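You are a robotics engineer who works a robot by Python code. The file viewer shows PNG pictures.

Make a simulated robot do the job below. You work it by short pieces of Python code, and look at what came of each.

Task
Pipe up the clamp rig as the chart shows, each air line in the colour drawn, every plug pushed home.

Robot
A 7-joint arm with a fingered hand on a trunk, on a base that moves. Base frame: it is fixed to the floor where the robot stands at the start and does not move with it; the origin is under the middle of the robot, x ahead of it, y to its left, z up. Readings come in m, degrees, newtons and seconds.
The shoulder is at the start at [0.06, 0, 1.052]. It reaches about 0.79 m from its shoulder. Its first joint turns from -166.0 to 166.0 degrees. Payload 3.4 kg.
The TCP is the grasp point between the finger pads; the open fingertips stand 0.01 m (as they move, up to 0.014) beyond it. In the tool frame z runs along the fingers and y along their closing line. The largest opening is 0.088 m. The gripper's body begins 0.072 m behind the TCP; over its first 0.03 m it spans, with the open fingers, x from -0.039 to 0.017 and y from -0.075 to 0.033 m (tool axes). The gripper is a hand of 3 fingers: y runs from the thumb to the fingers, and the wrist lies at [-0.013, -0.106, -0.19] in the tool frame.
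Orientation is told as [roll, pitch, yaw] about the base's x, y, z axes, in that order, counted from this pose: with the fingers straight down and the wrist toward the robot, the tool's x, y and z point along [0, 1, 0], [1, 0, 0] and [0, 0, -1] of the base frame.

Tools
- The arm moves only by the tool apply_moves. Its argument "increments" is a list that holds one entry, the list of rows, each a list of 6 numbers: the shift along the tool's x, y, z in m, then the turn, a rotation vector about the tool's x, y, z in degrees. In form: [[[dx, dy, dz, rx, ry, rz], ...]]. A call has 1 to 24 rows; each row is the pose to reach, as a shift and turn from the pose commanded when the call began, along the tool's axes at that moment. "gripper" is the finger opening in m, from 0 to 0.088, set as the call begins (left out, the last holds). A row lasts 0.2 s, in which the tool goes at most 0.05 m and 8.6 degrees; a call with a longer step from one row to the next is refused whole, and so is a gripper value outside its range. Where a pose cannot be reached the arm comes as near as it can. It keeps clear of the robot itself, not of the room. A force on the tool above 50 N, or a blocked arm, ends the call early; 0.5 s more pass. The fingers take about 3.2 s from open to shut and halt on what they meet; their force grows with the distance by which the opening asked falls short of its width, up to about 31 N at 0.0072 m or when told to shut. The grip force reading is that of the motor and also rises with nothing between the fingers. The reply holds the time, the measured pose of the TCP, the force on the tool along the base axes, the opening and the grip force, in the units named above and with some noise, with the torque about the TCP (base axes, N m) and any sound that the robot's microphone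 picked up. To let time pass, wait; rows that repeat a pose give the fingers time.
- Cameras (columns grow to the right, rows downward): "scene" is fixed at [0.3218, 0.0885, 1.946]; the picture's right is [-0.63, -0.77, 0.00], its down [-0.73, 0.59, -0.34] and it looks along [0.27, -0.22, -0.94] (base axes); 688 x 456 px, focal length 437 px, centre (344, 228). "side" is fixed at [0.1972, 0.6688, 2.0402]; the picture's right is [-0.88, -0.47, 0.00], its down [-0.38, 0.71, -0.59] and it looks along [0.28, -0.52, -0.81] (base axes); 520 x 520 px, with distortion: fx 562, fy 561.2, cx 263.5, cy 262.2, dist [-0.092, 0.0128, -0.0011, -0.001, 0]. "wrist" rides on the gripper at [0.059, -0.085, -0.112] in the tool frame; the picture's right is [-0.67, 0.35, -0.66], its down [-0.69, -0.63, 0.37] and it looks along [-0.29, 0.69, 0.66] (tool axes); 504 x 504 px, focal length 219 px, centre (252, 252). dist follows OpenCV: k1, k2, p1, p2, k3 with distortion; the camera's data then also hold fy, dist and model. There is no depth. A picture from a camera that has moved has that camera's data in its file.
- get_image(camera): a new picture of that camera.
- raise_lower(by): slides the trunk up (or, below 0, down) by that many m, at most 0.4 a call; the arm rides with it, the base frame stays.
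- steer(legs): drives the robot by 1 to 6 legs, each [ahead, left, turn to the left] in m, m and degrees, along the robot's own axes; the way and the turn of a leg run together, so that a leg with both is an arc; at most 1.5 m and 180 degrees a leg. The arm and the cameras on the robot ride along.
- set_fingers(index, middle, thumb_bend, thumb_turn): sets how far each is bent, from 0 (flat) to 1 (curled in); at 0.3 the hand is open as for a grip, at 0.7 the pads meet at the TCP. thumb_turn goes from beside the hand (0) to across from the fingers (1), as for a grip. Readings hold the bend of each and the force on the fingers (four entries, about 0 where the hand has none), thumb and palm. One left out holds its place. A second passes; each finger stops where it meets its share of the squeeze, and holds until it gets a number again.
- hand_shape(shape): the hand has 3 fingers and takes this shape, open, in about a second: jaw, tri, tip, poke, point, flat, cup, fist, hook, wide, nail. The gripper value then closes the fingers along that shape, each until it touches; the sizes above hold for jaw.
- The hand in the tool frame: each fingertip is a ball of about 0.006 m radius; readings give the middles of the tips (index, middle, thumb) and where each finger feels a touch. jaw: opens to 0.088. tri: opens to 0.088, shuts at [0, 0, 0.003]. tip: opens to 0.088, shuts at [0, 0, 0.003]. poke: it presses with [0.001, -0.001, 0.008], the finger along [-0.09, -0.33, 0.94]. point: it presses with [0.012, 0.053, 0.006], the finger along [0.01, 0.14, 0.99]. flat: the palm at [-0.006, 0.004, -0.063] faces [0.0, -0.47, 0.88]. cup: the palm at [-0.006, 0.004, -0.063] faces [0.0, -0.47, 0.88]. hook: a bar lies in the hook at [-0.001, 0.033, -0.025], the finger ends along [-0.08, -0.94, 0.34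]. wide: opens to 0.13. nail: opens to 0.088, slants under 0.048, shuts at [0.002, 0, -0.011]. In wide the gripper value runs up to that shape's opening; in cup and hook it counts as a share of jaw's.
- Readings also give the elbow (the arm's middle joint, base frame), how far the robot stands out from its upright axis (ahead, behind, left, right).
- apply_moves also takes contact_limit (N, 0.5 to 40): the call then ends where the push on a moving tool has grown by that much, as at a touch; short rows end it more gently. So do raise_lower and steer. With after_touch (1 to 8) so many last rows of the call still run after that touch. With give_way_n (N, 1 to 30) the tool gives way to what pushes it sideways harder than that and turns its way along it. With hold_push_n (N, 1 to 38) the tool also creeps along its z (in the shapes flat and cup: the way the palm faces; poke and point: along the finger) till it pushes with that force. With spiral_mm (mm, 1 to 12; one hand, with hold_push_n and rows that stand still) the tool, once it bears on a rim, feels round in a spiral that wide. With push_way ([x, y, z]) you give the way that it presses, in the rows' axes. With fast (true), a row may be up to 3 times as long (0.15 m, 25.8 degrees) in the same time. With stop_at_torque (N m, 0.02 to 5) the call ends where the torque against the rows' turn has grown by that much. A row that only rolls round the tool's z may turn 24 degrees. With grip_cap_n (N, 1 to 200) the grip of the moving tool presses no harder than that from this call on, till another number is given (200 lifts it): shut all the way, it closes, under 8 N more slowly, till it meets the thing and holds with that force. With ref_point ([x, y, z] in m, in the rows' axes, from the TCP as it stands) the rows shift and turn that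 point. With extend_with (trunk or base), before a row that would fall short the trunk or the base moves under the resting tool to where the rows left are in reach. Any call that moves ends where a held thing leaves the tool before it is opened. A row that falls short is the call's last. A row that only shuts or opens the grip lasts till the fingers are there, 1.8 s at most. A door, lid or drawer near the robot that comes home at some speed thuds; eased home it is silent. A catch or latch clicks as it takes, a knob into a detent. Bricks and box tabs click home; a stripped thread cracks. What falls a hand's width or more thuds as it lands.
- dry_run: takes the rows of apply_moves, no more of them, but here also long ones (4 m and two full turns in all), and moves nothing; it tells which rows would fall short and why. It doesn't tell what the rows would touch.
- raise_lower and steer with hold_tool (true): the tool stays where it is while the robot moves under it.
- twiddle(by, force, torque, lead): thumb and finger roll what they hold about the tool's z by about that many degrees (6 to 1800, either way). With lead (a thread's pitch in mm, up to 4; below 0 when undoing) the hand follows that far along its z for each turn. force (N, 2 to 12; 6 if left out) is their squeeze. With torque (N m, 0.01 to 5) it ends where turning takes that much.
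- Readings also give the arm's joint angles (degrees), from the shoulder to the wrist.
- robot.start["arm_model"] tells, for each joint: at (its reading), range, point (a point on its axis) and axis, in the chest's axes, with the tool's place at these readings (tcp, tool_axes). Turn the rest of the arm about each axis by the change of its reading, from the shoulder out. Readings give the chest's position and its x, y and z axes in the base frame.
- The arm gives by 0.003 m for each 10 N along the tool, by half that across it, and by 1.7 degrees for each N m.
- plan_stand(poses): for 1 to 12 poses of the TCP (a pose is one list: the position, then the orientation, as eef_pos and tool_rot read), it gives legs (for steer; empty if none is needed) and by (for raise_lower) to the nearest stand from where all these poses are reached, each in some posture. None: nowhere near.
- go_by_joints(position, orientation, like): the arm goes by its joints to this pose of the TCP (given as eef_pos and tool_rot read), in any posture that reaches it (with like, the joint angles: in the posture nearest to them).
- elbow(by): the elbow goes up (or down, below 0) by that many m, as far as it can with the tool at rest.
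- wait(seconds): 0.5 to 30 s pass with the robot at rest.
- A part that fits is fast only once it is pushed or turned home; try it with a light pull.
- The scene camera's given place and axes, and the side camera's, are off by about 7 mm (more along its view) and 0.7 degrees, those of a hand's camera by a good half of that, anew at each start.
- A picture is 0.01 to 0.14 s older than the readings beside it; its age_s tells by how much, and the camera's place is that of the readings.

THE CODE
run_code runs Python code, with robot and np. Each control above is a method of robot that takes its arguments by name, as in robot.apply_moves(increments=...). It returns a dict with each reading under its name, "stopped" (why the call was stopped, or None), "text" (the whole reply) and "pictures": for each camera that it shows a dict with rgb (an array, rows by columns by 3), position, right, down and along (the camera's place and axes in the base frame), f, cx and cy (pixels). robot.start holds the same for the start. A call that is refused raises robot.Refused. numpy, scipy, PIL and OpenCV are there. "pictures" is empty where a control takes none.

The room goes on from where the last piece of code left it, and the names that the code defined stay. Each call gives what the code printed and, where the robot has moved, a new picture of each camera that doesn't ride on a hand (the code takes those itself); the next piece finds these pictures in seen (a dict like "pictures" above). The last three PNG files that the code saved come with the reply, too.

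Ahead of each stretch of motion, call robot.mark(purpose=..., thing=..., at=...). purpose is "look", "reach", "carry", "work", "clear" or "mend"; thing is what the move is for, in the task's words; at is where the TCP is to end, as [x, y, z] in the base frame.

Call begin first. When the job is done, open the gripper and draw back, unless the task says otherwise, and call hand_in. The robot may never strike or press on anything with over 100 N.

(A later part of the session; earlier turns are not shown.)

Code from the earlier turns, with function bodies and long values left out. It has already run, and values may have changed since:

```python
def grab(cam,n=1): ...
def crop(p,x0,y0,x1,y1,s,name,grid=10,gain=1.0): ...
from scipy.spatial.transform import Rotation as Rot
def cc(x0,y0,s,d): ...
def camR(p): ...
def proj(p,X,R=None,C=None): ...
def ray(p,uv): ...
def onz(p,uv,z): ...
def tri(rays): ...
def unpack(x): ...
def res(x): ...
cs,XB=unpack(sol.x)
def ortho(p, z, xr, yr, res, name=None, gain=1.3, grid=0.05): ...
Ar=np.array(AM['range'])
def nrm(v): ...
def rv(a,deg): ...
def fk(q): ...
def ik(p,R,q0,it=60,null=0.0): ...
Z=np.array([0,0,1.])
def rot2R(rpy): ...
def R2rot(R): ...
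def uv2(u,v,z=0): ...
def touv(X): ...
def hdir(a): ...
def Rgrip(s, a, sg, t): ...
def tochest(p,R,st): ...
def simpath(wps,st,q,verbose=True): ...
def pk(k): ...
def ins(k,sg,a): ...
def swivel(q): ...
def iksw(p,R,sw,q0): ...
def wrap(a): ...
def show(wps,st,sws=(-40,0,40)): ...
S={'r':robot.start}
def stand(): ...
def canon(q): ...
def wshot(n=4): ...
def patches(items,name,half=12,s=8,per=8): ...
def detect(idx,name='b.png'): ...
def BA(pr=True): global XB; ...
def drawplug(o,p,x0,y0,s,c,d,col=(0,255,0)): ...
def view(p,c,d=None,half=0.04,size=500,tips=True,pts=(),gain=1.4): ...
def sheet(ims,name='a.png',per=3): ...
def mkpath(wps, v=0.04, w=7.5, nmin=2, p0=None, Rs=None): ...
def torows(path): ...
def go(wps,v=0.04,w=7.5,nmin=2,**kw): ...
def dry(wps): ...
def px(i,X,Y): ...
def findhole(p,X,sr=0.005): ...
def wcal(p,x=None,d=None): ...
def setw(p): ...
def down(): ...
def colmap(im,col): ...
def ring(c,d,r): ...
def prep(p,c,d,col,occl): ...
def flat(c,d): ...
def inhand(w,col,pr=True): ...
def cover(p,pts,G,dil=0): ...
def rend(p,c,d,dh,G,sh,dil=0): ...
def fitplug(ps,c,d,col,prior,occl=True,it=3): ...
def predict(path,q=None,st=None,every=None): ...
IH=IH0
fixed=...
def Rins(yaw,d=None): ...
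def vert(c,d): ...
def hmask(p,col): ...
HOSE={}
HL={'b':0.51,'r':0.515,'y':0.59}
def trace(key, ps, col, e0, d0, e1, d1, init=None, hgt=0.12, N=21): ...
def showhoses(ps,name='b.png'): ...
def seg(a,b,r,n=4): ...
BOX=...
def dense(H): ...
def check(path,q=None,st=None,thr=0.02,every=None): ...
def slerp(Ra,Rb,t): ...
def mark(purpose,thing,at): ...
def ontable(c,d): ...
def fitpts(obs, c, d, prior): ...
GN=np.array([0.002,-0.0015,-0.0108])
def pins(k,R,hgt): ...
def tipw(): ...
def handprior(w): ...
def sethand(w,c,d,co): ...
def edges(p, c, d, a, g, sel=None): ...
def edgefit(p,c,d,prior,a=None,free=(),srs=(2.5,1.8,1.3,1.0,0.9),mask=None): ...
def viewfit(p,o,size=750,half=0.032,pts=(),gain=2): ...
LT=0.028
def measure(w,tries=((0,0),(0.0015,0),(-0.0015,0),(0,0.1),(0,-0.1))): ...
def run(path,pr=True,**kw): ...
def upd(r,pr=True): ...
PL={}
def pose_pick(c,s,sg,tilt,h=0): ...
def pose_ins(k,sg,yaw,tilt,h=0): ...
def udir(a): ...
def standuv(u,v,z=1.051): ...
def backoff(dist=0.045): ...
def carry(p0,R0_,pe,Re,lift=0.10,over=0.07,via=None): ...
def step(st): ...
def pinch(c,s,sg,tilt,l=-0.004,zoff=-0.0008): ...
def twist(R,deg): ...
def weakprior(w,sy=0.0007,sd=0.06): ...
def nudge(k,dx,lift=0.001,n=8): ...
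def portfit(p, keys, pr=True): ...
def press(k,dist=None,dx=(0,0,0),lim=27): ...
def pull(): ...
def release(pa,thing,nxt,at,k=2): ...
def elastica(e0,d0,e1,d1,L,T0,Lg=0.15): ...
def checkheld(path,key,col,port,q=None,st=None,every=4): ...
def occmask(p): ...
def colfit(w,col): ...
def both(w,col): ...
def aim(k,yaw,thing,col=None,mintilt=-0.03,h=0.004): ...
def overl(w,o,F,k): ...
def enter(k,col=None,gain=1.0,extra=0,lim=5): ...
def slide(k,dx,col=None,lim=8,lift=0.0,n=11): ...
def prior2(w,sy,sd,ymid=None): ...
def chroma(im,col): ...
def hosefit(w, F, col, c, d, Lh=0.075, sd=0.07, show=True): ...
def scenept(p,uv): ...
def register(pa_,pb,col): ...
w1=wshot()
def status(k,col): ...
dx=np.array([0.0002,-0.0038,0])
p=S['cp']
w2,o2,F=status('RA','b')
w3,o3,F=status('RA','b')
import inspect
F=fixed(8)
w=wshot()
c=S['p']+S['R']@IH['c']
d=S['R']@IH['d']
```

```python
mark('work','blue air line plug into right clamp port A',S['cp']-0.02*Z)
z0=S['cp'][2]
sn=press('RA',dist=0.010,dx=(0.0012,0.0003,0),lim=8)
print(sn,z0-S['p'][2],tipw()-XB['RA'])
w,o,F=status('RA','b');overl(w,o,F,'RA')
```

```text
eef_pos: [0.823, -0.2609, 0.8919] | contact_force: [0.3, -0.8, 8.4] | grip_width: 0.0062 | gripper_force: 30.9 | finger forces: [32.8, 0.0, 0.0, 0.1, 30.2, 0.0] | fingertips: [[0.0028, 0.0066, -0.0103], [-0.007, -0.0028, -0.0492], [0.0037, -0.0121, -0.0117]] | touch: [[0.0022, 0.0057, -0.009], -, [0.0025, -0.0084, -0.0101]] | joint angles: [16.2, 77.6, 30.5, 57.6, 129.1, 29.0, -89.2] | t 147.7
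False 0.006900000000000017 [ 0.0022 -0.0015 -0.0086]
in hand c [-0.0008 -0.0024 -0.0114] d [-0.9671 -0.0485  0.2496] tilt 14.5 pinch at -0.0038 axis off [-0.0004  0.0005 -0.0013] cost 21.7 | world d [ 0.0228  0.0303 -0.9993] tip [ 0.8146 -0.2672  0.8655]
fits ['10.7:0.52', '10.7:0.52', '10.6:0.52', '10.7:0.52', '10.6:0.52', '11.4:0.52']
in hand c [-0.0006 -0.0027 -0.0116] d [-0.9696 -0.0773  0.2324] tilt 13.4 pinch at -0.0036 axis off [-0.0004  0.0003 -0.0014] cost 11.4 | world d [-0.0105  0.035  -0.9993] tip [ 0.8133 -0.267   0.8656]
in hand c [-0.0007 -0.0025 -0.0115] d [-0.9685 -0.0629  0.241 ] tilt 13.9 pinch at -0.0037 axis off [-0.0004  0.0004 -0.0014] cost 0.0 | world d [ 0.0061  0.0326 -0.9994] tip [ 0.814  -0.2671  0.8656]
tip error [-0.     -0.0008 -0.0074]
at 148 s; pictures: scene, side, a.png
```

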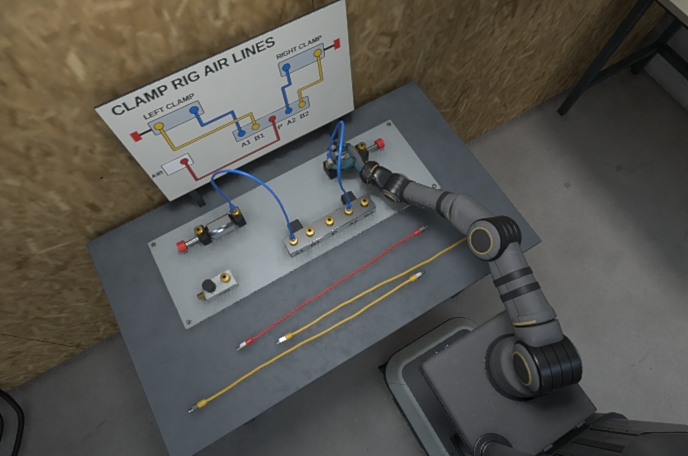

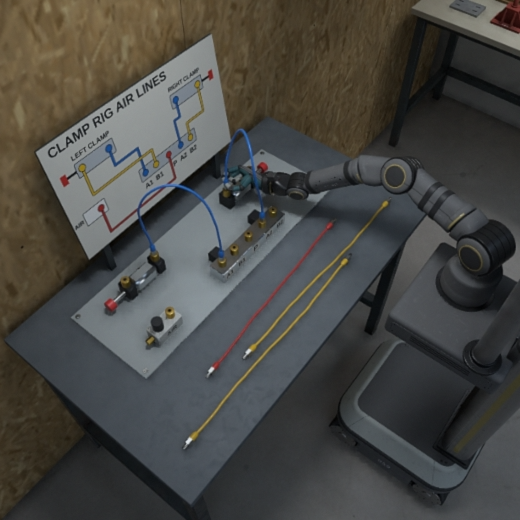

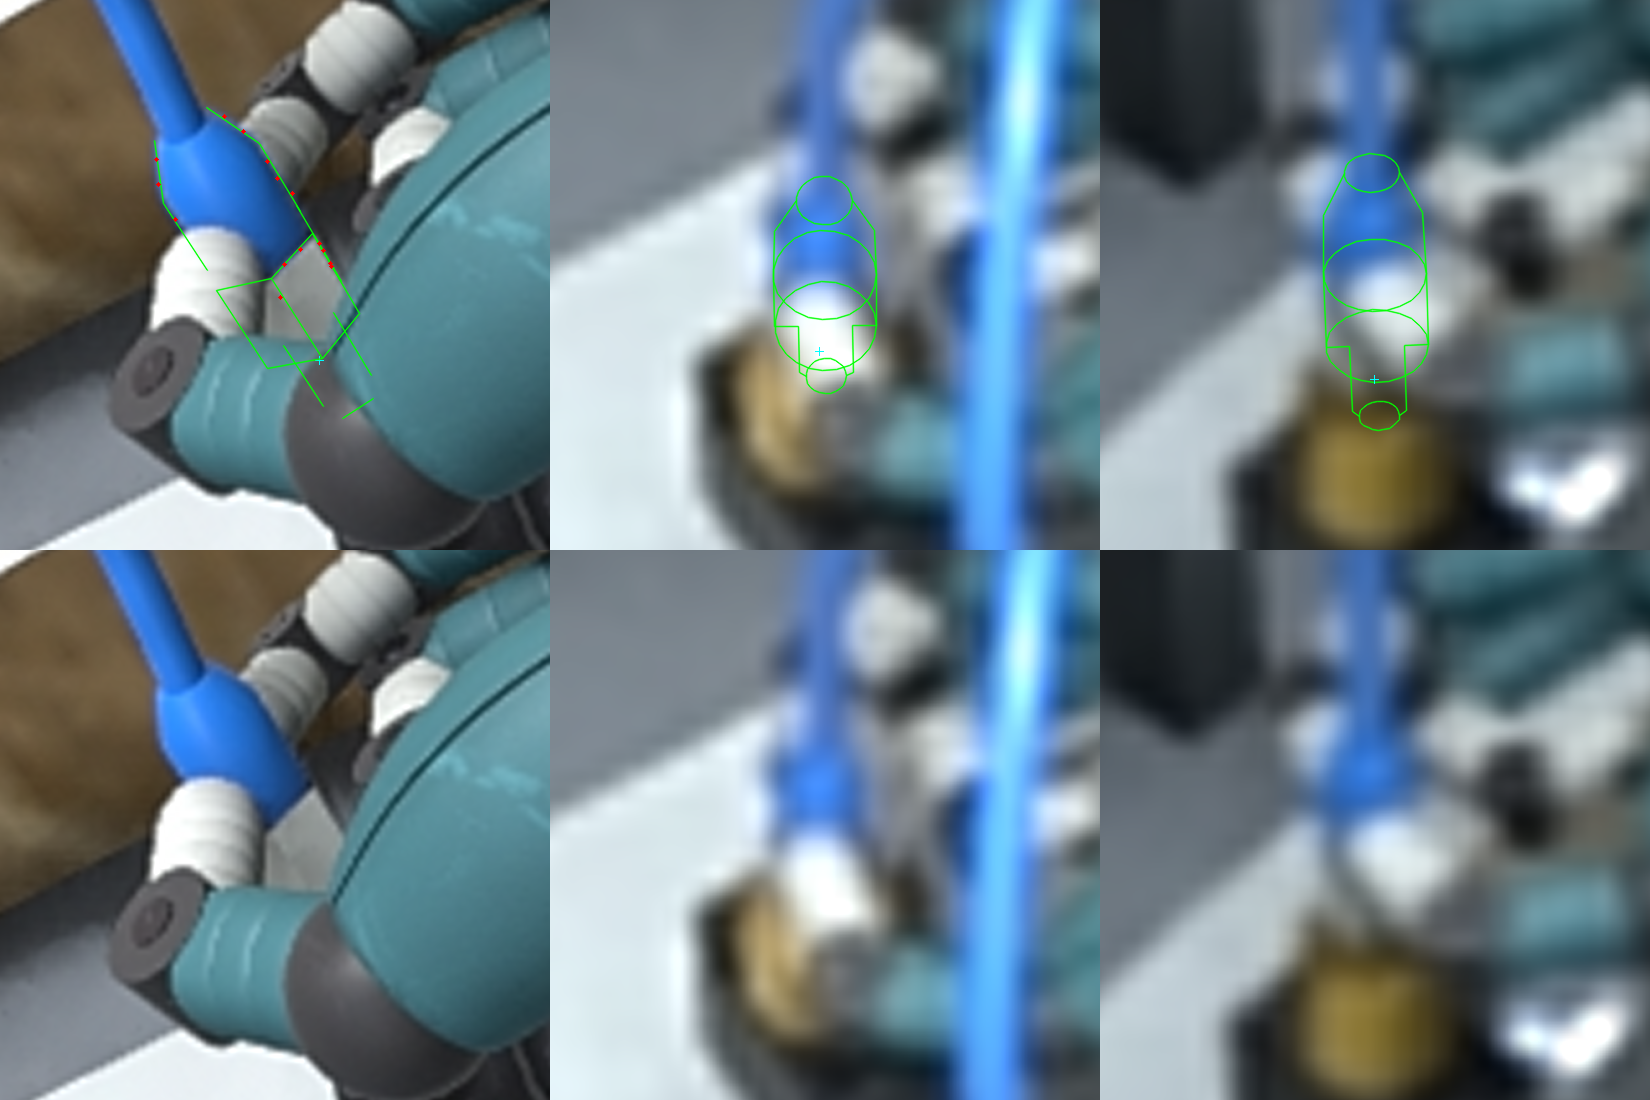

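```python
sn=press('RA',dist=0.019,dx=(-0.0003,0.0008,0))
print('snap',sn)
if sn:
    r=pull()
w,o,F=status('RA','b');overl(w,o,F,'RA')
```

```text
eef_pos: [0.8236, -0.2597, 0.8783] | contact_force: [2.9, 0.2, 17.2] | grip_width: 0.0061 | gripper_force: 31.0 | finger forces: [32.5, 0.0, 0.0, 0.1, 29.6, 0.1] | fingertips: [[0.0032, 0.0072, -0.0111], [-0.007, -0.0028, -0.0492], [0.0069, -0.0121, -0.0118]] | touch: [[0.0031, 0.0044, -0.0102], -, [0.0051, -0.0089, -0.0115]] | joint angles: [15.3, 80.3, 30.0, 55.0, 128.3, 30.0, -89.0] | heard: snap | t 150.3
snap True
eef_pos: [0.8223, -0.2589, 0.8808] | contact_force: [2.6, 0.1, 2.4] | mean force: [3.46, -1.31, 2.13] | grip_width: 0.0059 | gripper_force: 31.1 | finger forces: [33.2, 0.1, 0.0, 0.1, 29.8, 0.1] | fingertips: [[0.0032, 0.0072, -0.0111], [-0.007, -0.0028, -0.0492], [0.0041, -0.0122, -0.012]] | touch: [[0.0034, 0.0049, -0.0102], -, [0.0041, -0.0084, -0.0118]] | joint angles: [15.7, 79.0, 30.1, 56.7, 129.0, 29.6, -89.2] | t 151.7
in hand c [ 0.0048 -0.0022 -0.0132] d [-0.9743 -0.0509  0.2193] tilt 12.7 pinch at 0.0015 axis off [-0.0003  0.0003 -0.0013] cost 22.7 | world d [-0.0026  0.0084 -1.    ] tip [ 0.8128 -0.2663  0.8602]
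fits ['17.6:0.48', '14.9:0.48', '14.8:0.48', '14.8:0.48', '17.6:0.48', '14.9:0.48']
in hand c [ 0.0049 -0.0021 -0.0131] d [-0.9764 -0.0668  0.2053] tilt 11.8 pinch at 0.0015 axis off [-0.0003  0.0003 -0.0012] cost 17.6 | world d [-0.0238  0.0076 -0.9997] tip [ 0.8123 -0.2662  0.8603]
in hand c [ 0.0048 -0.0021 -0.0131] d [-0.9754 -0.0589  0.2123] tilt 12.3 pinch at 0.0015 axis off [-0.0003  0.0003 -0.0013] cost 0.0 | world d [-0.0132  0.008  -0.9999] tip [ 0.8126 -0.2663  0.8602]
tip error [-0.0014  0.     -0.0127]
at 152 s; pictures: scene, side, a.png
```

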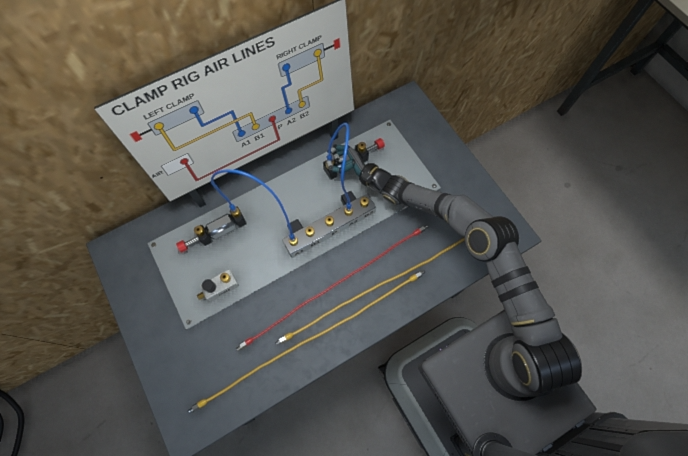

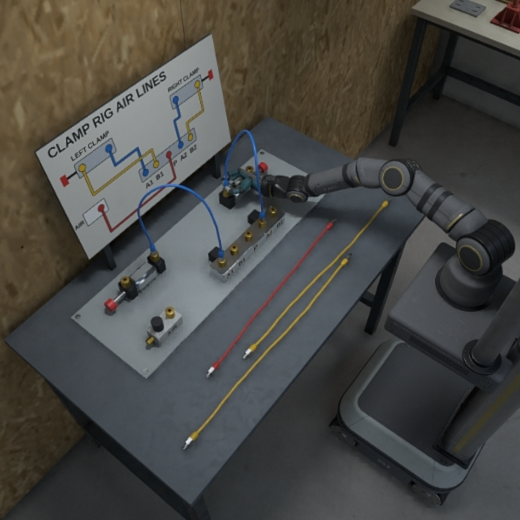

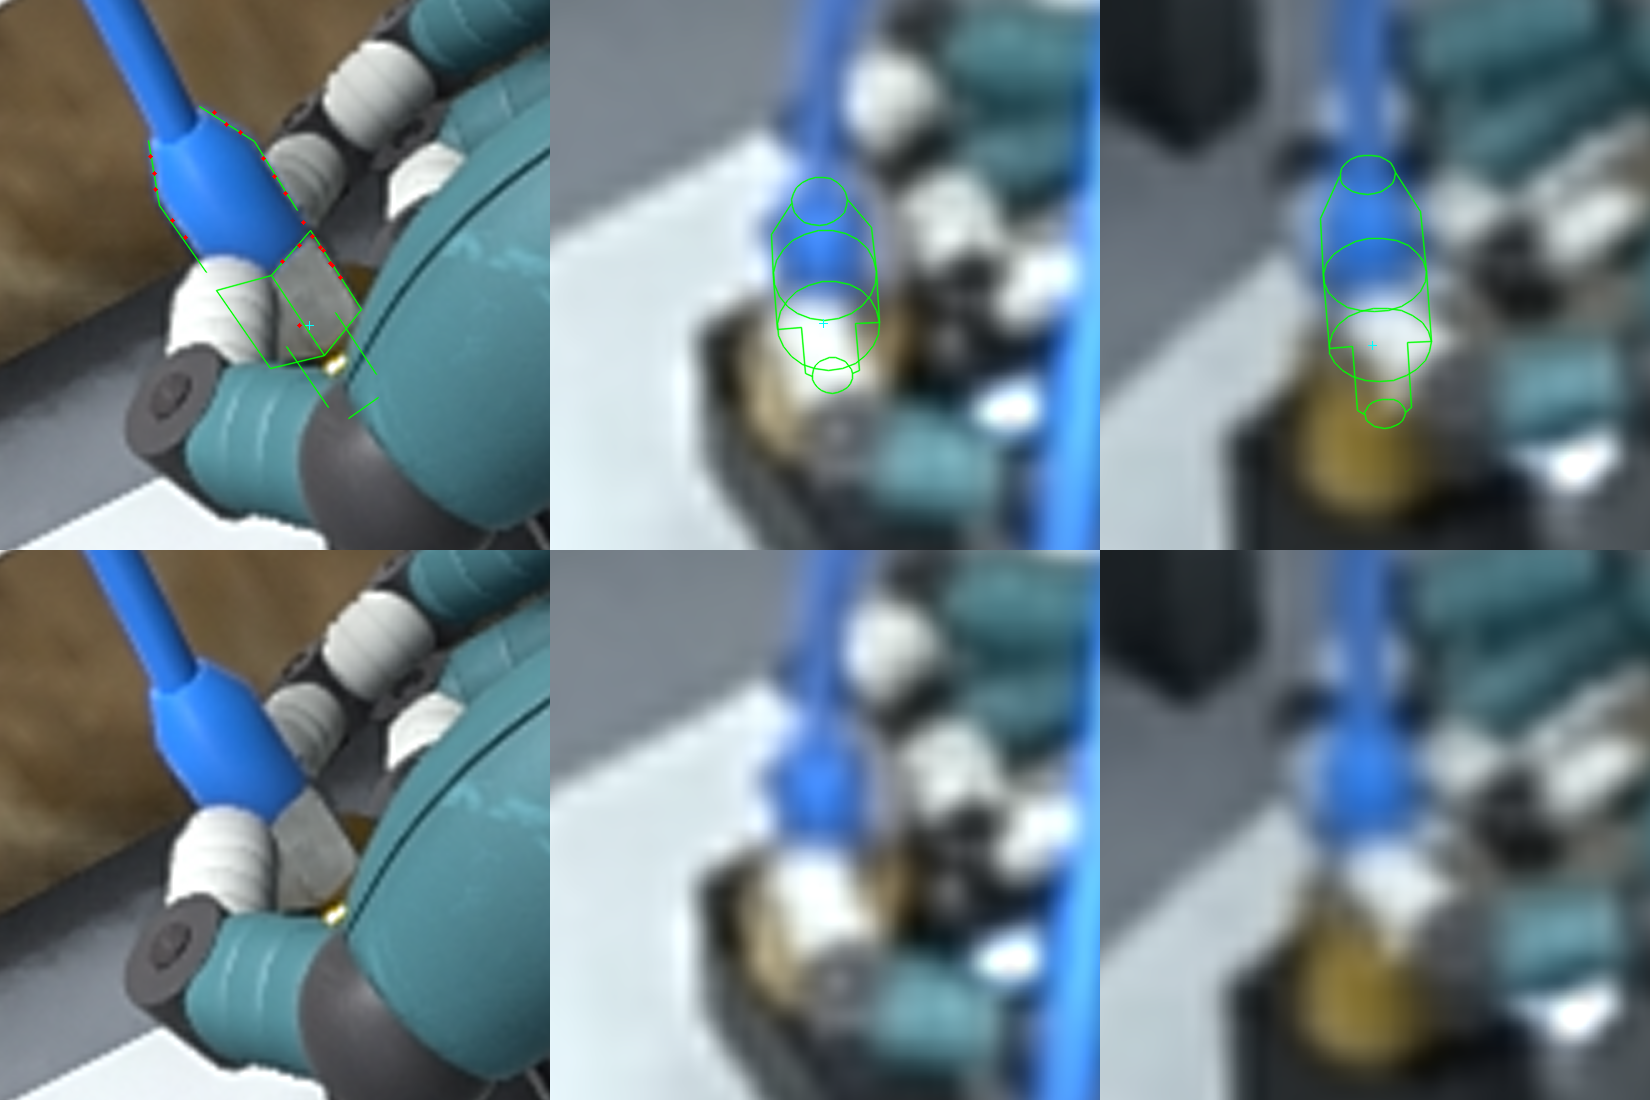

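```python
p=S['cp']+0.0048*Z
r=run(mkpath([(p,S['cR'])],v=0.007)+[(p,S['cR'])]*2)
w,o,F=status('RA','b')
trace('B2',F,'b',XB['A2']+0.014*Z,-Z,XB['RA']+0.014*Z,-Z,hgt=0.17);showhoses(F)
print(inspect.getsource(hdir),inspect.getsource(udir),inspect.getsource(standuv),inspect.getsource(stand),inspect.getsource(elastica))
print(np.array([touv(x) for x in HOSE['B2']])[::2])
c,s=PL['Y1R'];print(c,s,touv(c))
for tilt in (18,):
    pg,Rp=pose_pick(c,s,-1,tilt)
    pa=mkpath([(backoff(),S['cR']),(backoff(0.10)+0.04*Z,slerp(S['cR'],Rp,0.1)),(pg+0.11*Z,Rp),(pg+0.035*Z,Rp)])
    q=check(pa,every=3);print(len(pa))
    q=check(mkpath([(pg,Rp)],p0=pa[-1][0],Rs=Rp),q=q)
```

```text
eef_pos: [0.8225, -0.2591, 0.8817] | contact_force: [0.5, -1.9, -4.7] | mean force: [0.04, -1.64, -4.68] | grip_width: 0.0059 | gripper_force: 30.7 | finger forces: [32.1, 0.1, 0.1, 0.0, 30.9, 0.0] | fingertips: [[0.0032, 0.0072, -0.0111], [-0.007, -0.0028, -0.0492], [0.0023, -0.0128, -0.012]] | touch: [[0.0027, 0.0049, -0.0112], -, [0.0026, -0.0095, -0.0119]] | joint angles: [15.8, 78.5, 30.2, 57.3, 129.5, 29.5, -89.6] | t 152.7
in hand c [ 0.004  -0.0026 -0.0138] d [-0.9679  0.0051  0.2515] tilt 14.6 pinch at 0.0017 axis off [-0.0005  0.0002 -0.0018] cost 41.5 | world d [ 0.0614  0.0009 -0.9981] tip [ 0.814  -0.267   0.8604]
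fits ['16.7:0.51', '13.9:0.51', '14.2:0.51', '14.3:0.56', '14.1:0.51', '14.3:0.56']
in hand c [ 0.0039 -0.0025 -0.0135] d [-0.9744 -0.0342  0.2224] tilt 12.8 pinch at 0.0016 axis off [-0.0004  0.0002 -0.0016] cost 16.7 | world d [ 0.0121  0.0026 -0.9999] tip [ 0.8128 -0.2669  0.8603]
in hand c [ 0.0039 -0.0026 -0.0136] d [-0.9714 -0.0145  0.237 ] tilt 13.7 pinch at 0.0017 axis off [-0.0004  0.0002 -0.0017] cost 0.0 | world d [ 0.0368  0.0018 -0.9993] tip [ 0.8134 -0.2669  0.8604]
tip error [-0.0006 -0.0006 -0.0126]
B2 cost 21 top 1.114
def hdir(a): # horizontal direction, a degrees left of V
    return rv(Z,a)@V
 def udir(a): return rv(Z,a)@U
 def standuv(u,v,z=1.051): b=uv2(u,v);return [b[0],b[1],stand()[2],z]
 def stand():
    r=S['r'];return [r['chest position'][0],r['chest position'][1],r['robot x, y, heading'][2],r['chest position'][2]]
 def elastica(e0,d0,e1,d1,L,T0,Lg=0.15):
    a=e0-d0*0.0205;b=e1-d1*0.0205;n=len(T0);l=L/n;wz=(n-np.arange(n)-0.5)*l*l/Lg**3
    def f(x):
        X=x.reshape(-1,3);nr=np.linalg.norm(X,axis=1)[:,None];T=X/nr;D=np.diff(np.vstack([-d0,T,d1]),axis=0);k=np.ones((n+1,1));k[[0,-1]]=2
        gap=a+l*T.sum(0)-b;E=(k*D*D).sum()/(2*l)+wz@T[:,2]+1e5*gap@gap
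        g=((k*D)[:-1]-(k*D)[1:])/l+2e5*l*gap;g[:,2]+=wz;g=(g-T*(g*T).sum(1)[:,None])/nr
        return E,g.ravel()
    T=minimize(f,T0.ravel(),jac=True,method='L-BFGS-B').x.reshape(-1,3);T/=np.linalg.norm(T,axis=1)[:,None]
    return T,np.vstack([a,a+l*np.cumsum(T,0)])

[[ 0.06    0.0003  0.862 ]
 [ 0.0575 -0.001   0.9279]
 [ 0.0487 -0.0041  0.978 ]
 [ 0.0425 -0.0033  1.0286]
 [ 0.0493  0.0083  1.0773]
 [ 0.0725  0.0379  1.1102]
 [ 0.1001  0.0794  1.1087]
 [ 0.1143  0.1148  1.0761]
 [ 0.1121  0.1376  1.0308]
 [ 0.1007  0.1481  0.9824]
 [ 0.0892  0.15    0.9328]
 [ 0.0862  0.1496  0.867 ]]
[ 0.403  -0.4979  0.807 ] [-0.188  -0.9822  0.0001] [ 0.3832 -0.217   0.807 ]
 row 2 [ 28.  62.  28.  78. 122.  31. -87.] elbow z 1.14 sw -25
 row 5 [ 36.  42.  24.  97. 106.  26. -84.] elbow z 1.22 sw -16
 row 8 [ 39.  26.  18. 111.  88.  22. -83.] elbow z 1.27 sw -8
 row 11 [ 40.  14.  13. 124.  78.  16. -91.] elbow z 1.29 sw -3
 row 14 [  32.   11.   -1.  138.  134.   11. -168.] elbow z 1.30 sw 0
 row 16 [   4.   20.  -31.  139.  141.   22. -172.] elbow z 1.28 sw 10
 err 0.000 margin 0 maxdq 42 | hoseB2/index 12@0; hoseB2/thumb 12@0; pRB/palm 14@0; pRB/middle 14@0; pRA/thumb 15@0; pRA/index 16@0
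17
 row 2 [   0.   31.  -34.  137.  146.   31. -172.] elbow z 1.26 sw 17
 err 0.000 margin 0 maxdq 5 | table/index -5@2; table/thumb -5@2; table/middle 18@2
at 153 s; pictures: scene, side, b.png
```

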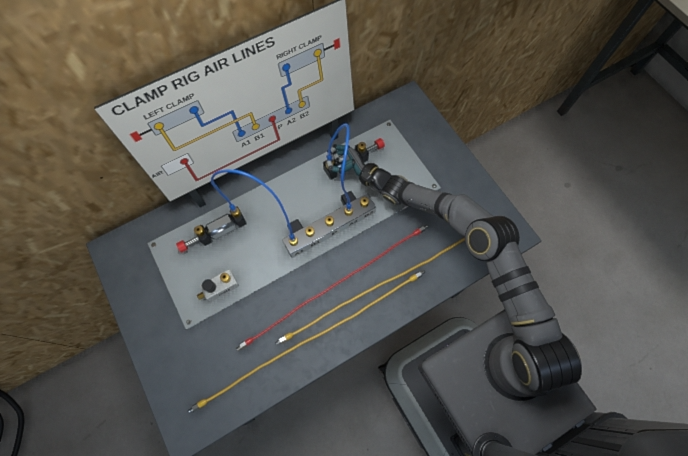

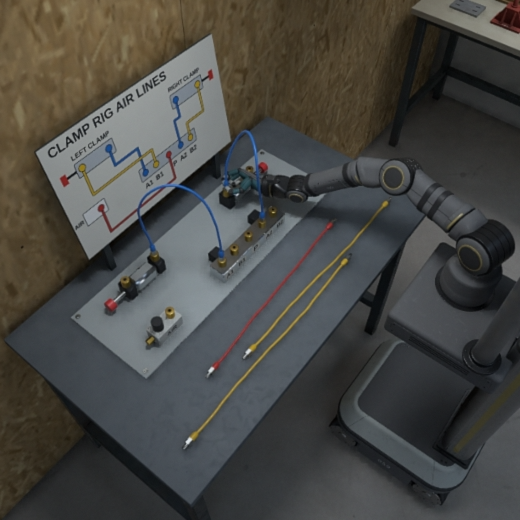

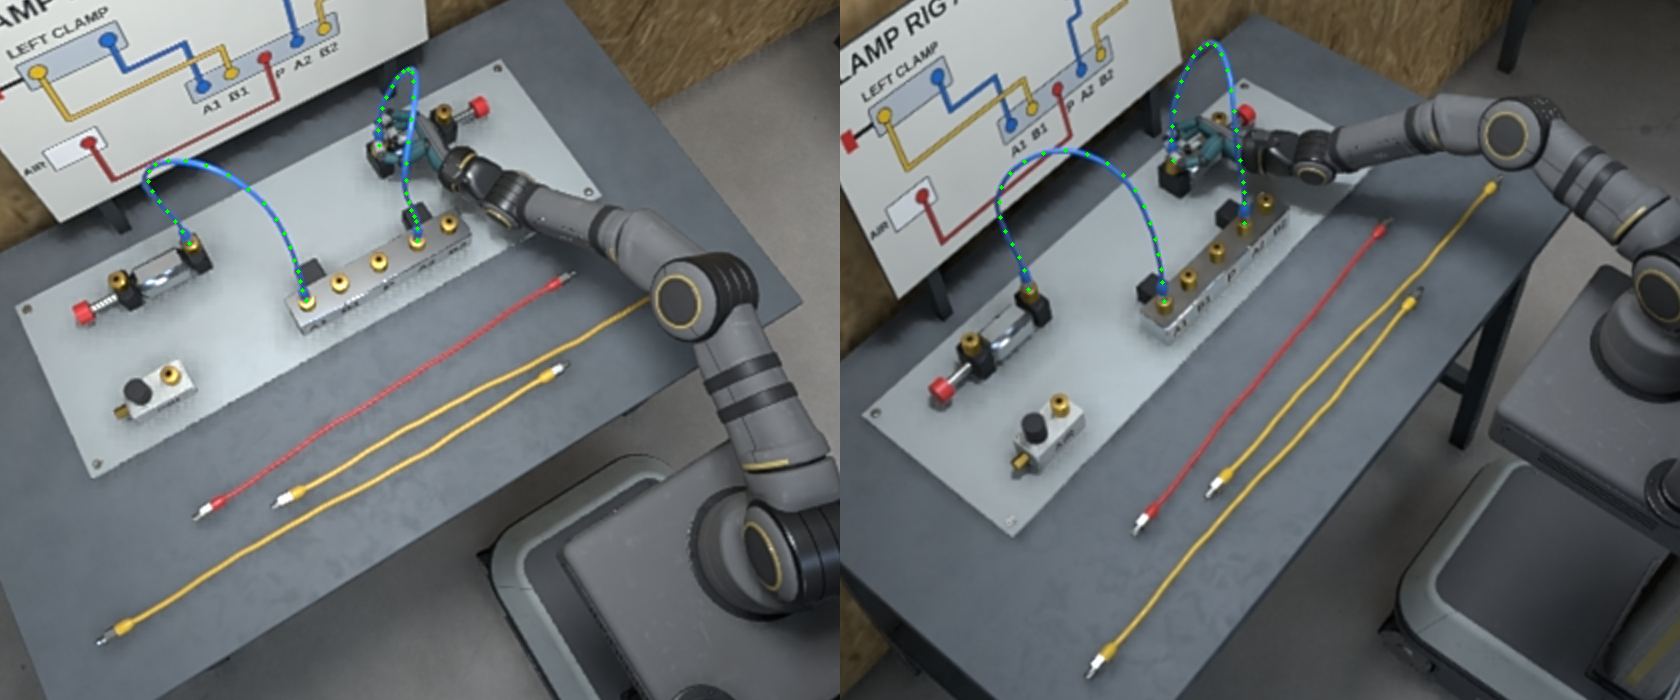

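```python
print(Ar)
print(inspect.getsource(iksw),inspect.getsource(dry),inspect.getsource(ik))
c,s=PL['Y1R']
for tilt in (14,18,22):
    pg,Rp=pose_pick(c,s,-1,tilt)
    for sw in (-30,-15,0,15,30,45):
        o_=iksw(*tochest(pg,Rp,stand()),sw,np.array([0,31,-34,137,146,31,-172.]))
        print(tilt,sw,np.round(o_[0]) if isinstance(o_,tuple) else np.round(o_))
pg,Rp=pose_pick(c,s,-1,18)
print(robot.dry_run(increments=[torows(pa+[(pg,Rp)])])['text'])
```

```text
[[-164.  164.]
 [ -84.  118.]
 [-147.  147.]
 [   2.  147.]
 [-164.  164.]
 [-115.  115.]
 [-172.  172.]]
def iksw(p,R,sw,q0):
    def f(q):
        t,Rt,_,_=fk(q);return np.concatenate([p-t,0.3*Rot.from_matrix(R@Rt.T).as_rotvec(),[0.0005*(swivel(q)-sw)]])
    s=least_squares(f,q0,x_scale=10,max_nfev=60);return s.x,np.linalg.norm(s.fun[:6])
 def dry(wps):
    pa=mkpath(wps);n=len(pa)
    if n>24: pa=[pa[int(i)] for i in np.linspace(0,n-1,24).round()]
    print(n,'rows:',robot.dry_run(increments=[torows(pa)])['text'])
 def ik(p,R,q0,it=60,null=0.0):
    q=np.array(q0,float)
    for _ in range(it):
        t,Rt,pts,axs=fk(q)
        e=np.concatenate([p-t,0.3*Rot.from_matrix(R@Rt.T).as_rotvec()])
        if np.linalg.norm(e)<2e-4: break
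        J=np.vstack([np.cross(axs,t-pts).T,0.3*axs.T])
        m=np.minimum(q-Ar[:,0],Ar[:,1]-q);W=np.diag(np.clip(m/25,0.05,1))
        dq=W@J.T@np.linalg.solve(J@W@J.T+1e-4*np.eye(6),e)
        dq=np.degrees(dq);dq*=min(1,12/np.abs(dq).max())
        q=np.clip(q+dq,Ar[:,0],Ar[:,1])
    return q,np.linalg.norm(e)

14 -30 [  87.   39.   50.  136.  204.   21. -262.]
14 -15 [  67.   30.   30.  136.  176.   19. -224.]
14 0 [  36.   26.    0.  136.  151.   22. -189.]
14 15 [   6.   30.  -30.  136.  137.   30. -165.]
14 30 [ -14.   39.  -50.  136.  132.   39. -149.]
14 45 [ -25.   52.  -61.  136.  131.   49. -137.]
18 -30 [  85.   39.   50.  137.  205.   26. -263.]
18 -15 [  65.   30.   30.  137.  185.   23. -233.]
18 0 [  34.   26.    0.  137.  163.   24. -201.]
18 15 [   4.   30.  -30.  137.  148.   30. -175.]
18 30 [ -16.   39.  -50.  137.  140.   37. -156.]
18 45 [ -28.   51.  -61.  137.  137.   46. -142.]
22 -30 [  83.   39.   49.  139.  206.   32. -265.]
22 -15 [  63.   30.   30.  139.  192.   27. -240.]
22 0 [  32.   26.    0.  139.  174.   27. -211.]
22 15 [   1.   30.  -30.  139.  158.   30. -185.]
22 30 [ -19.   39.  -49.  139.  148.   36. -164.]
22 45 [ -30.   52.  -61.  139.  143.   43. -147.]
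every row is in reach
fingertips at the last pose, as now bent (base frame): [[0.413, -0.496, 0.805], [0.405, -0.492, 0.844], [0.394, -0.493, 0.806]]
at 153 s; pictures: scene, side
```

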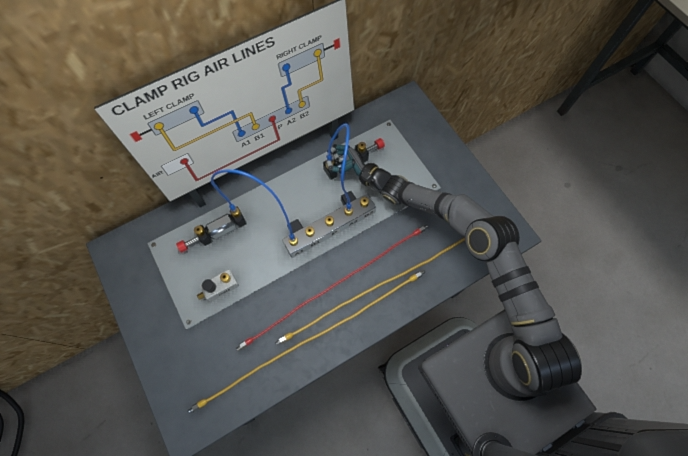

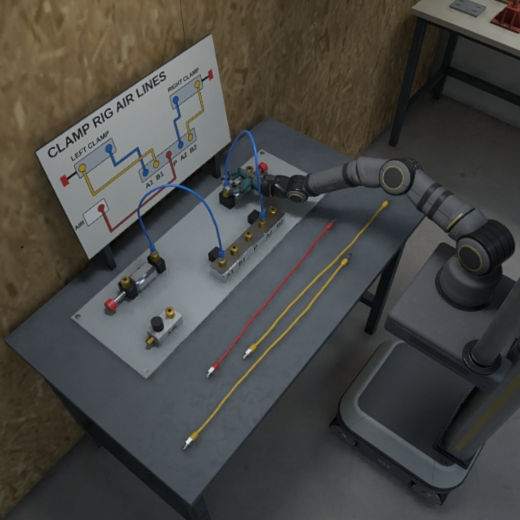

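```python
def fromchest(q,st=None):
    st=stand() if st is None else st;t,R,_,_=fk(q);Q=rv(Z,st[2]);return Q@t+[st[0],st[1],st[3]],Q@R
c,s=PL['Y1R'];tilt=18
pg,Rp=pose_pick(c,s,-1,tilt)
qa=check(mkpath([(backoff(0.09)+0.03*Z,S['cR'])]))
qb=iksw(*tochest(pg+0.09*Z,Rp,stand()),25,np.array([0,31,-34,137,146,31,-172.]))[0];print(qb)
for t in np.linspace(0,1,6):
    p_,R_=fromchest(qa+(qb-qa)*t);print(touv(p_),R2rot(R_))
print(R2rot(S['cR']),R2rot(Rp))
best=[]
rng=np.random.default_rng(0)
q0=np.array(S['r']['joint angles'])
def jcost(pa,q):
    L=0;mm=999;st=stand();Q=[]
    for p,R in pa:
        q1,e=ik(*tochest(p,R,st),q);L+=(np.abs(q1-q).max())**2+1e6*e*(e>0.001);q=q1;Q.append(q)
    return L,np.array(Q)
for i in range(60):
    f=rng.uniform(0.3,0.7);g=rng.uniform(0.3,1.0);off=rng.normal(0,0.04,3);off[2]=abs(off[2]);rr=rng.normal(0,8,3)
    a=backoff(0.10)+0.04*Z;b=pg+0.10*Z
    via=(a+(b-a)*f+off,Rot.from_rotvec(np.radians(rr)).as_matrix()@slerp(S['cR'],Rp,g))
    pa=mkpath([(backoff(),S['cR']),(a,slerp(S['cR'],Rp,0.1)),via,(b,Rp),(pg+0.035*Z,Rp)])
    L,Q=jcost(pa,q0);best.append((L+100*len(pa),np.abs(np.diff(Q,axis=0)).max(),len(pa),f,g,off,rr,pa,Q[-1]))
best.sort(key=lambda x:x[0])
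for b in best[:5]: print(b[:7],np.round(b[8]))
pa=best[0][7];check(pa,every=2)
```

```text
row 4 [ 30.  63.  30.  79. 124.  36. -86.] elbow z 1.14 sw -27
 err 0.000 margin 34 maxdq 6 | hoseB2/thumb 10@0; hoseB2/index 10@0; pRA/thumb 15@0; pRB/palm 16@0; pRA/index 17@0; pRB/middle 17@0; pRA/middle 19@0
[ -41.596    25.3603  -79.1841  139.0607  108.0844   28.2387 -130.8195]
[0.1553 0.1108 0.9236] [ 77.559   -2.5739 -39.0343]
[0.1446 0.038  0.8209] [ 48.2479  -5.2696 -25.3652]
[ 0.2058 -0.0275  0.7873] [ 22.5923  -4.7723 -15.1659]
[ 0.2856 -0.0831  0.8125] [ 2.2093 -3.0273 -9.9494]
[ 0.3501 -0.1435  0.8591] [-11.6009  -1.4931  -9.1453]
[ 0.3854 -0.2155  0.8873] [-18.       0.0001 -10.837 ]
[ 77.5646  -2.5806 -39.0325] [-18.      0.    -10.837]
(np.float64(3104.551999789511), np.float64(10.143642087451097), 20, 0.3269694881937078, 0.8412852186288877, array([-0.0321, -0.0052,  0.0119]), array([ -2.7598, -20.0486,  -6.8634])) [   4.   20.  -31.  139.  141.   22. -172.]
(np.float64(3341.6224001315513), np.float64(18.704520955087908), 18, 0.6641023064864219, 0.6929805372851561, array([-0.0191,  0.0556,  0.0141]), array([ -3.7947, -15.5541, -10.462 ])) [   4.   20.  -31.  139.  141.   22. -172.]
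(np.float64(3608.6860209542365), np.float64(14.867082224215817), 21, 0.4696425941776051, 0.9857820959567596, array([-0.039 , -0.0009,  0.0014]), array([ -5.9549, -10.2926,  11.379 ])) [   4.   20.  -31.  139.  141.   22. -172.]
(np.float64(3776.7671385973363), np.float64(26.77206364299117), 20, 0.5810608282639145, 0.9606609988594634, array([-0.0005, -0.0594,  0.012 ]), array([ -0.8486,  -9.4858, -19.1859])) [ 77.  24.  43. 139.  14. -17. -62.]
(np.float64(3787.3170900042523), np.float64(24.15032367926314), 19, 0.5111280312449908, 0.5487444268208874, array([0.0064, 0.056 , 0.0157]), array([ -2.0215, -31.1954,   3.7066])) [   4.   20.  -31.  139.  141.   22. -172.]
 row 1 [ 23.  70.  29.  70. 128.  33. -90.] elbow z 1.11 sw -28
 row 3 [ 29.  56.  27.  84. 123.  29. -90.] elbow z 1.17 sw -22
 row 5 [  28.   44.   22.   94.  128.   25. -101.] elbow z 1.21 sw -15
 row 7 [  22.   35.   14.  103.  139.   22. -116.] elbow z 1.24 sw -8
 row 9 [  11.   27.    1.  111.  151.   20. -134.] elbow z 1.27 sw -1
 row 11 [  -2.   20.  -14.  120.  160.   18. -151.] elbow z 1.28 sw 5
 row 13 [  -8.   13.  -24.  129.  160.   15. -164.] elbow z 1.30 sw 5
 row 15 [  10.    7.  -15.  135.  144.   11. -165.] elbow z 1.30 sw 2
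 row 17 [  13.   11.  -21.  139.  137.   14. -169.] elbow z 1.30 sw 4
 row 19 [   4.   20.  -31.  139.  141.   22. -172.] elbow z 1.28 sw 10
 err 0.000 margin 0 maxdq 10 | hoseB2/index 12@0; hoseB2/thumb 12@0; pRB/palm 14@0; pRB/middle 15@0; pRA/thumb 15@0; pRA/index 16@0
at 153 s; pictures: none, as the robot has not moved
```

```python
IH0=dict(IH)
IH.update(d=Rp.T@s,c=GN+0.005*(Rp.T@s))
for b in (best[0],best[3]):
    q=check(mkpath([(pg,Rp)],p0=b[7][-1][0],Rs=Rp),q=b[8],thr=0)
    for yaw in (40,50,60):
        Ri=Rins(yaw);p_=pins('RB',Ri,0.018)
        pc=carry(pg,Rp,p_,Ri,0.12,0.06,via=[(uv2(0.33,0.05,1.0),slerp(Rp,Ri,0.8))])
        print('yaw',yaw);q2=check(pc+mkpath([(p_-0.04*Z,Ri)],p0=p_,Rs=Ri),q=q,every=6)
IH.update(IH0)
print(robot.dry_run(increments=[torows(best[0][7]+[(pg,Rp)])])['text'])
```

```text
row 2 [   0.   31.  -34.  137.  146.   31. -172.] elbow z 1.26 sw 17
 err 0.000 margin 0 maxdq 5 | table/index -5@2; table/thumb -5@2
yaw 40
 row 5 [  52.   14.   23.  130.  122.    6. -147.] elbow z 1.30 sw -5
 row 11 [  82.   43.   68.  107.  118.   -8. -127.] elbow z 1.23 sw -40
 row 17 [  40.   45.   34.   89.  150.   16. -109.] elbow z 1.21 sw -23
 row 23 [ -7.  63. -18.  73. 164.  32. -75.] elbow z 1.14 sw 16
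 row 25 [  13.   67.   14.   70.  164.   31. -105.] elbow z 1.12 sw -13
 err 0.024 margin 0 maxdq 38 | table/index -4@0; table/thumb -4@0; pRB/thumb 4@25; pRB/index 5@25; pRB/middle 6@25; table/middle 19@0; rcl/middle 19@25
yaw 50
 row 5 [  66.   16.   38.  129.  107.    2. -135.] elbow z 1.29 sw -10
 row 11 [  84.   56.   76.  101.  123.  -18. -141.] elbow z 1.19 sw -55
 row 17 [  51.   62.   57.   80.  137.    6. -117.] elbow z 1.15 sw -48
 row 23 [  34.   78.   46.   66.  140.   18. -116.] elbow z 1.08 sw -47
 row 24 [  34.   79.   47.   65.  139.   19. -116.] elbow z 1.08 sw -47
 err 0.000 margin 0 maxdq 35 | table/index -4@0; table/thumb -4@0; pRB/thumb 4@24; pRB/index 5@24; pRB/middle 8@24; table/middle 19@0; rcl/middle 19@24
yaw 60
 row 5 [  81.   22.   55.  128.  102.   -4. -135.] elbow z 1.28 sw -18
 row 11 [  83.   63.   79.   96.  130.  -27. -155.] elbow z 1.16 sw -62
 row 17 [  56.   81.   78.   71.  140.  -13. -145.] elbow z 1.08 sw -75
 row 23 [  43.  103.   88.   56.  135.   -9. -157.] elbow z 0.99 sw -95
 row 24 [  42.  105.   89.   55.  134.   -9. -159.] elbow z 0.98 sw -97
 err 0.000 margin 0 maxdq 48 | table/index -4@0; table/thumb -4@0; pRB/thumb 4@24; pRB/index 6@24; pRB/middle 8@24; table/middle 19@0; rcl/middle 19@24
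 row 2 [ 73.  33.  38. 137.  13. -24. -65.] elbow z 1.25 sw -20
 err 0.000 margin 9 maxdq 5 | table/index -5@2; table/thumb -5@2
yaw 40
 row 5 [ 75.  18.  48. 130.  24.  -3. -54.] elbow z 1.29 sw -13
 row 11 [ 73.  33.  53. 107.  40.   5. -40.] elbow z 1.26 sw -26
 row 17 [ 62.  72.  75.  89.  37. -19. -33.] elbow z 1.12 sw -67
 row 23 [ 45.  99.  84.  73.   8. -27. -20.] elbow z 1.00 sw -91
 row 25 [ 44. 104.  84.  70.   1. -26. -18.] elbow z 0.99 sw -94
 err 0.000 margin 9 maxdq 9 | table/index -4@0; table/thumb -4@0; pRB/thumb 4@25; pRB/index 5@25; pRB/middle 6@25; table/middle 19@0; rcl/middle 19@25
yaw 50
 row 5 [ 74.  18.  47. 129.  25.  -1. -55.] elbow z 1.29 sw -13
 row 11 [ 68.  35.  48. 101.  39.  14. -39.] elbow z 1.25 sw -25
 row 17 [ 56.  72.  70.  80.  47.  -6. -40.] elbow z 1.12 sw -64
 row 23 [ 45. 104.  87.  66.  21. -12. -42.] elbow z 0.98 sw -96
 row 24 [ 45. 106.  88.  65.  19. -11. -42.] elbow z 0.98 sw -98
 err 0.000 margin 9 maxdq 10 | table/index -4@0; table/thumb -4@0; pRB/thumb 4@24; pRB/index 5@24; pRB/middle 8@24; table/middle 19@0; rcl/middle 19@24
yaw 60
 row 5 [ 73.  18.  45. 128.  25.   1. -55.] elbow z 1.29 sw -13
 row 11 [ 64.  36.  43.  95.  37.  23. -38.] elbow z 1.25 sw -24
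 row 17 [ 48.  64.  53.  71.  50.  15. -33.] elbow z 1.14 sw -46
 row 23 [ 40.  91.  66.  56.  49.   9. -49.] elbow z 1.03 sw -70
 row 24 [ 40.  92.  67.  55.  49.  10. -50.] elbow z 1.03 sw -71
 err 0.000 margin 9 maxdq 8 | table/index -4@0; table/thumb -4@0; pRB/thumb 4@24; pRB/index 6@24; pRB/middle 8@24; table/middle 19@0; rcl/middle 19@24
every row is in reach
fingertips at the last pose, as now bent (base frame): [[0.413, -0.496, 0.805], [0.405, -0.492, 0.844], [0.394, -0.493, 0.806]]
at 153 s; pictures: scene, side
```

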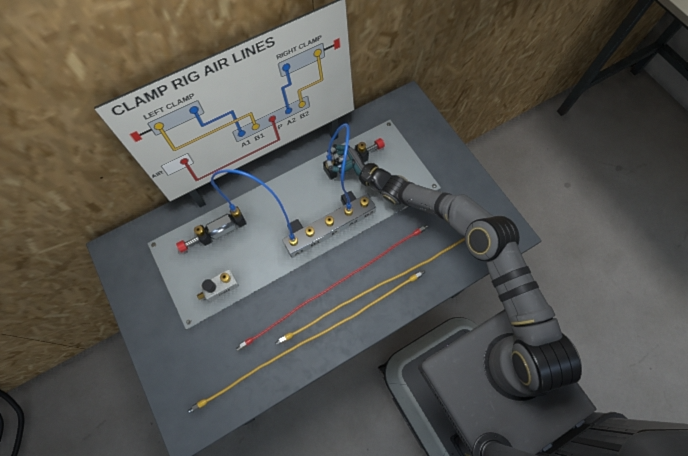

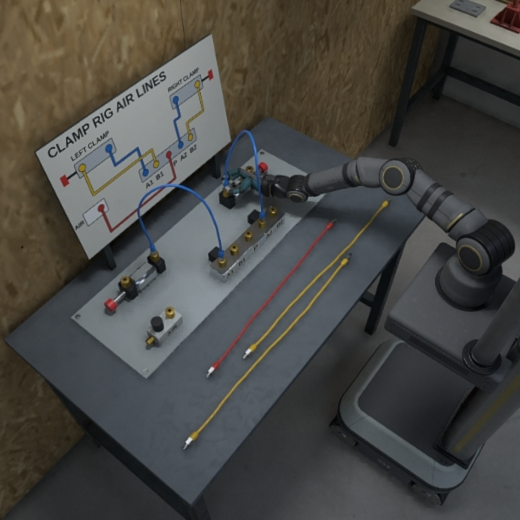

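```python
pa=best[0][7]
S['cp']=S['cp']-0.001*Z*0
release(pa,'blue air line plug at right clamp port A','yellow air line, right plug',pg)
w=wshot();F=fixed()
c,s=PL['Y1R']
c1,d1,co=fitplug([w],c,s,'y',flat);print(c1-c,d1-s,co)
from PIL import Image
cm=Image.fromarray((colmap(w['f32'],'y')*255).astype(np.uint8)).convert('RGB')
sheet([view(w,c1,d1,size=550),view(w,c1,None,size=550),Image.fromarray(w['rgb']).resize((550,550)),cm.resize((550,550))]+[view(p,c1,d1,size=550,tips=False) for p in F])
```

```text
eef_pos: [0.8207, -0.2596, 0.881] | contact_force: [0.2, -0.5, 0.5] | grip_width: 0.03 | gripper_force: 0.1 | finger forces: [0.0, 0.0, 0.1, 0.1, 0.0, 0.0] | fingertips: [[0.0002, 0.0205, -0.0115], [-0.0059, -0.0035, -0.0426], [0.0021, -0.0217, -0.0112]] | joint angles: [16.0, 78.6, 30.0, 57.5, 129.3, 29.9, -89.6] | t 153.9
eef_pos: [0.4041, -0.5009, 0.8292] | contact_force: [-0.4, 0.7, -0.6] | grip_width: 0.0285 | gripper_force: 0.1 | finger forces: [0.0, 0.1, 0.0, 0.0, 0.1, 0.0] | fingertips: [[0.0004, 0.0198, -0.0112], [-0.0082, -0.0024, -0.0394], [0.0009, -0.0208, -0.011]] | joint angles: [-17.0, 29.1, -51.6, 138.3, 132.8, 29.9, -155.1] | t 158.3
[ 0.0004 -0.0003  0.    ] [ 0.0395 -0.0067  0.0002] 23.74854293179597
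at 158 s; pictures: scene, side, a.png
```

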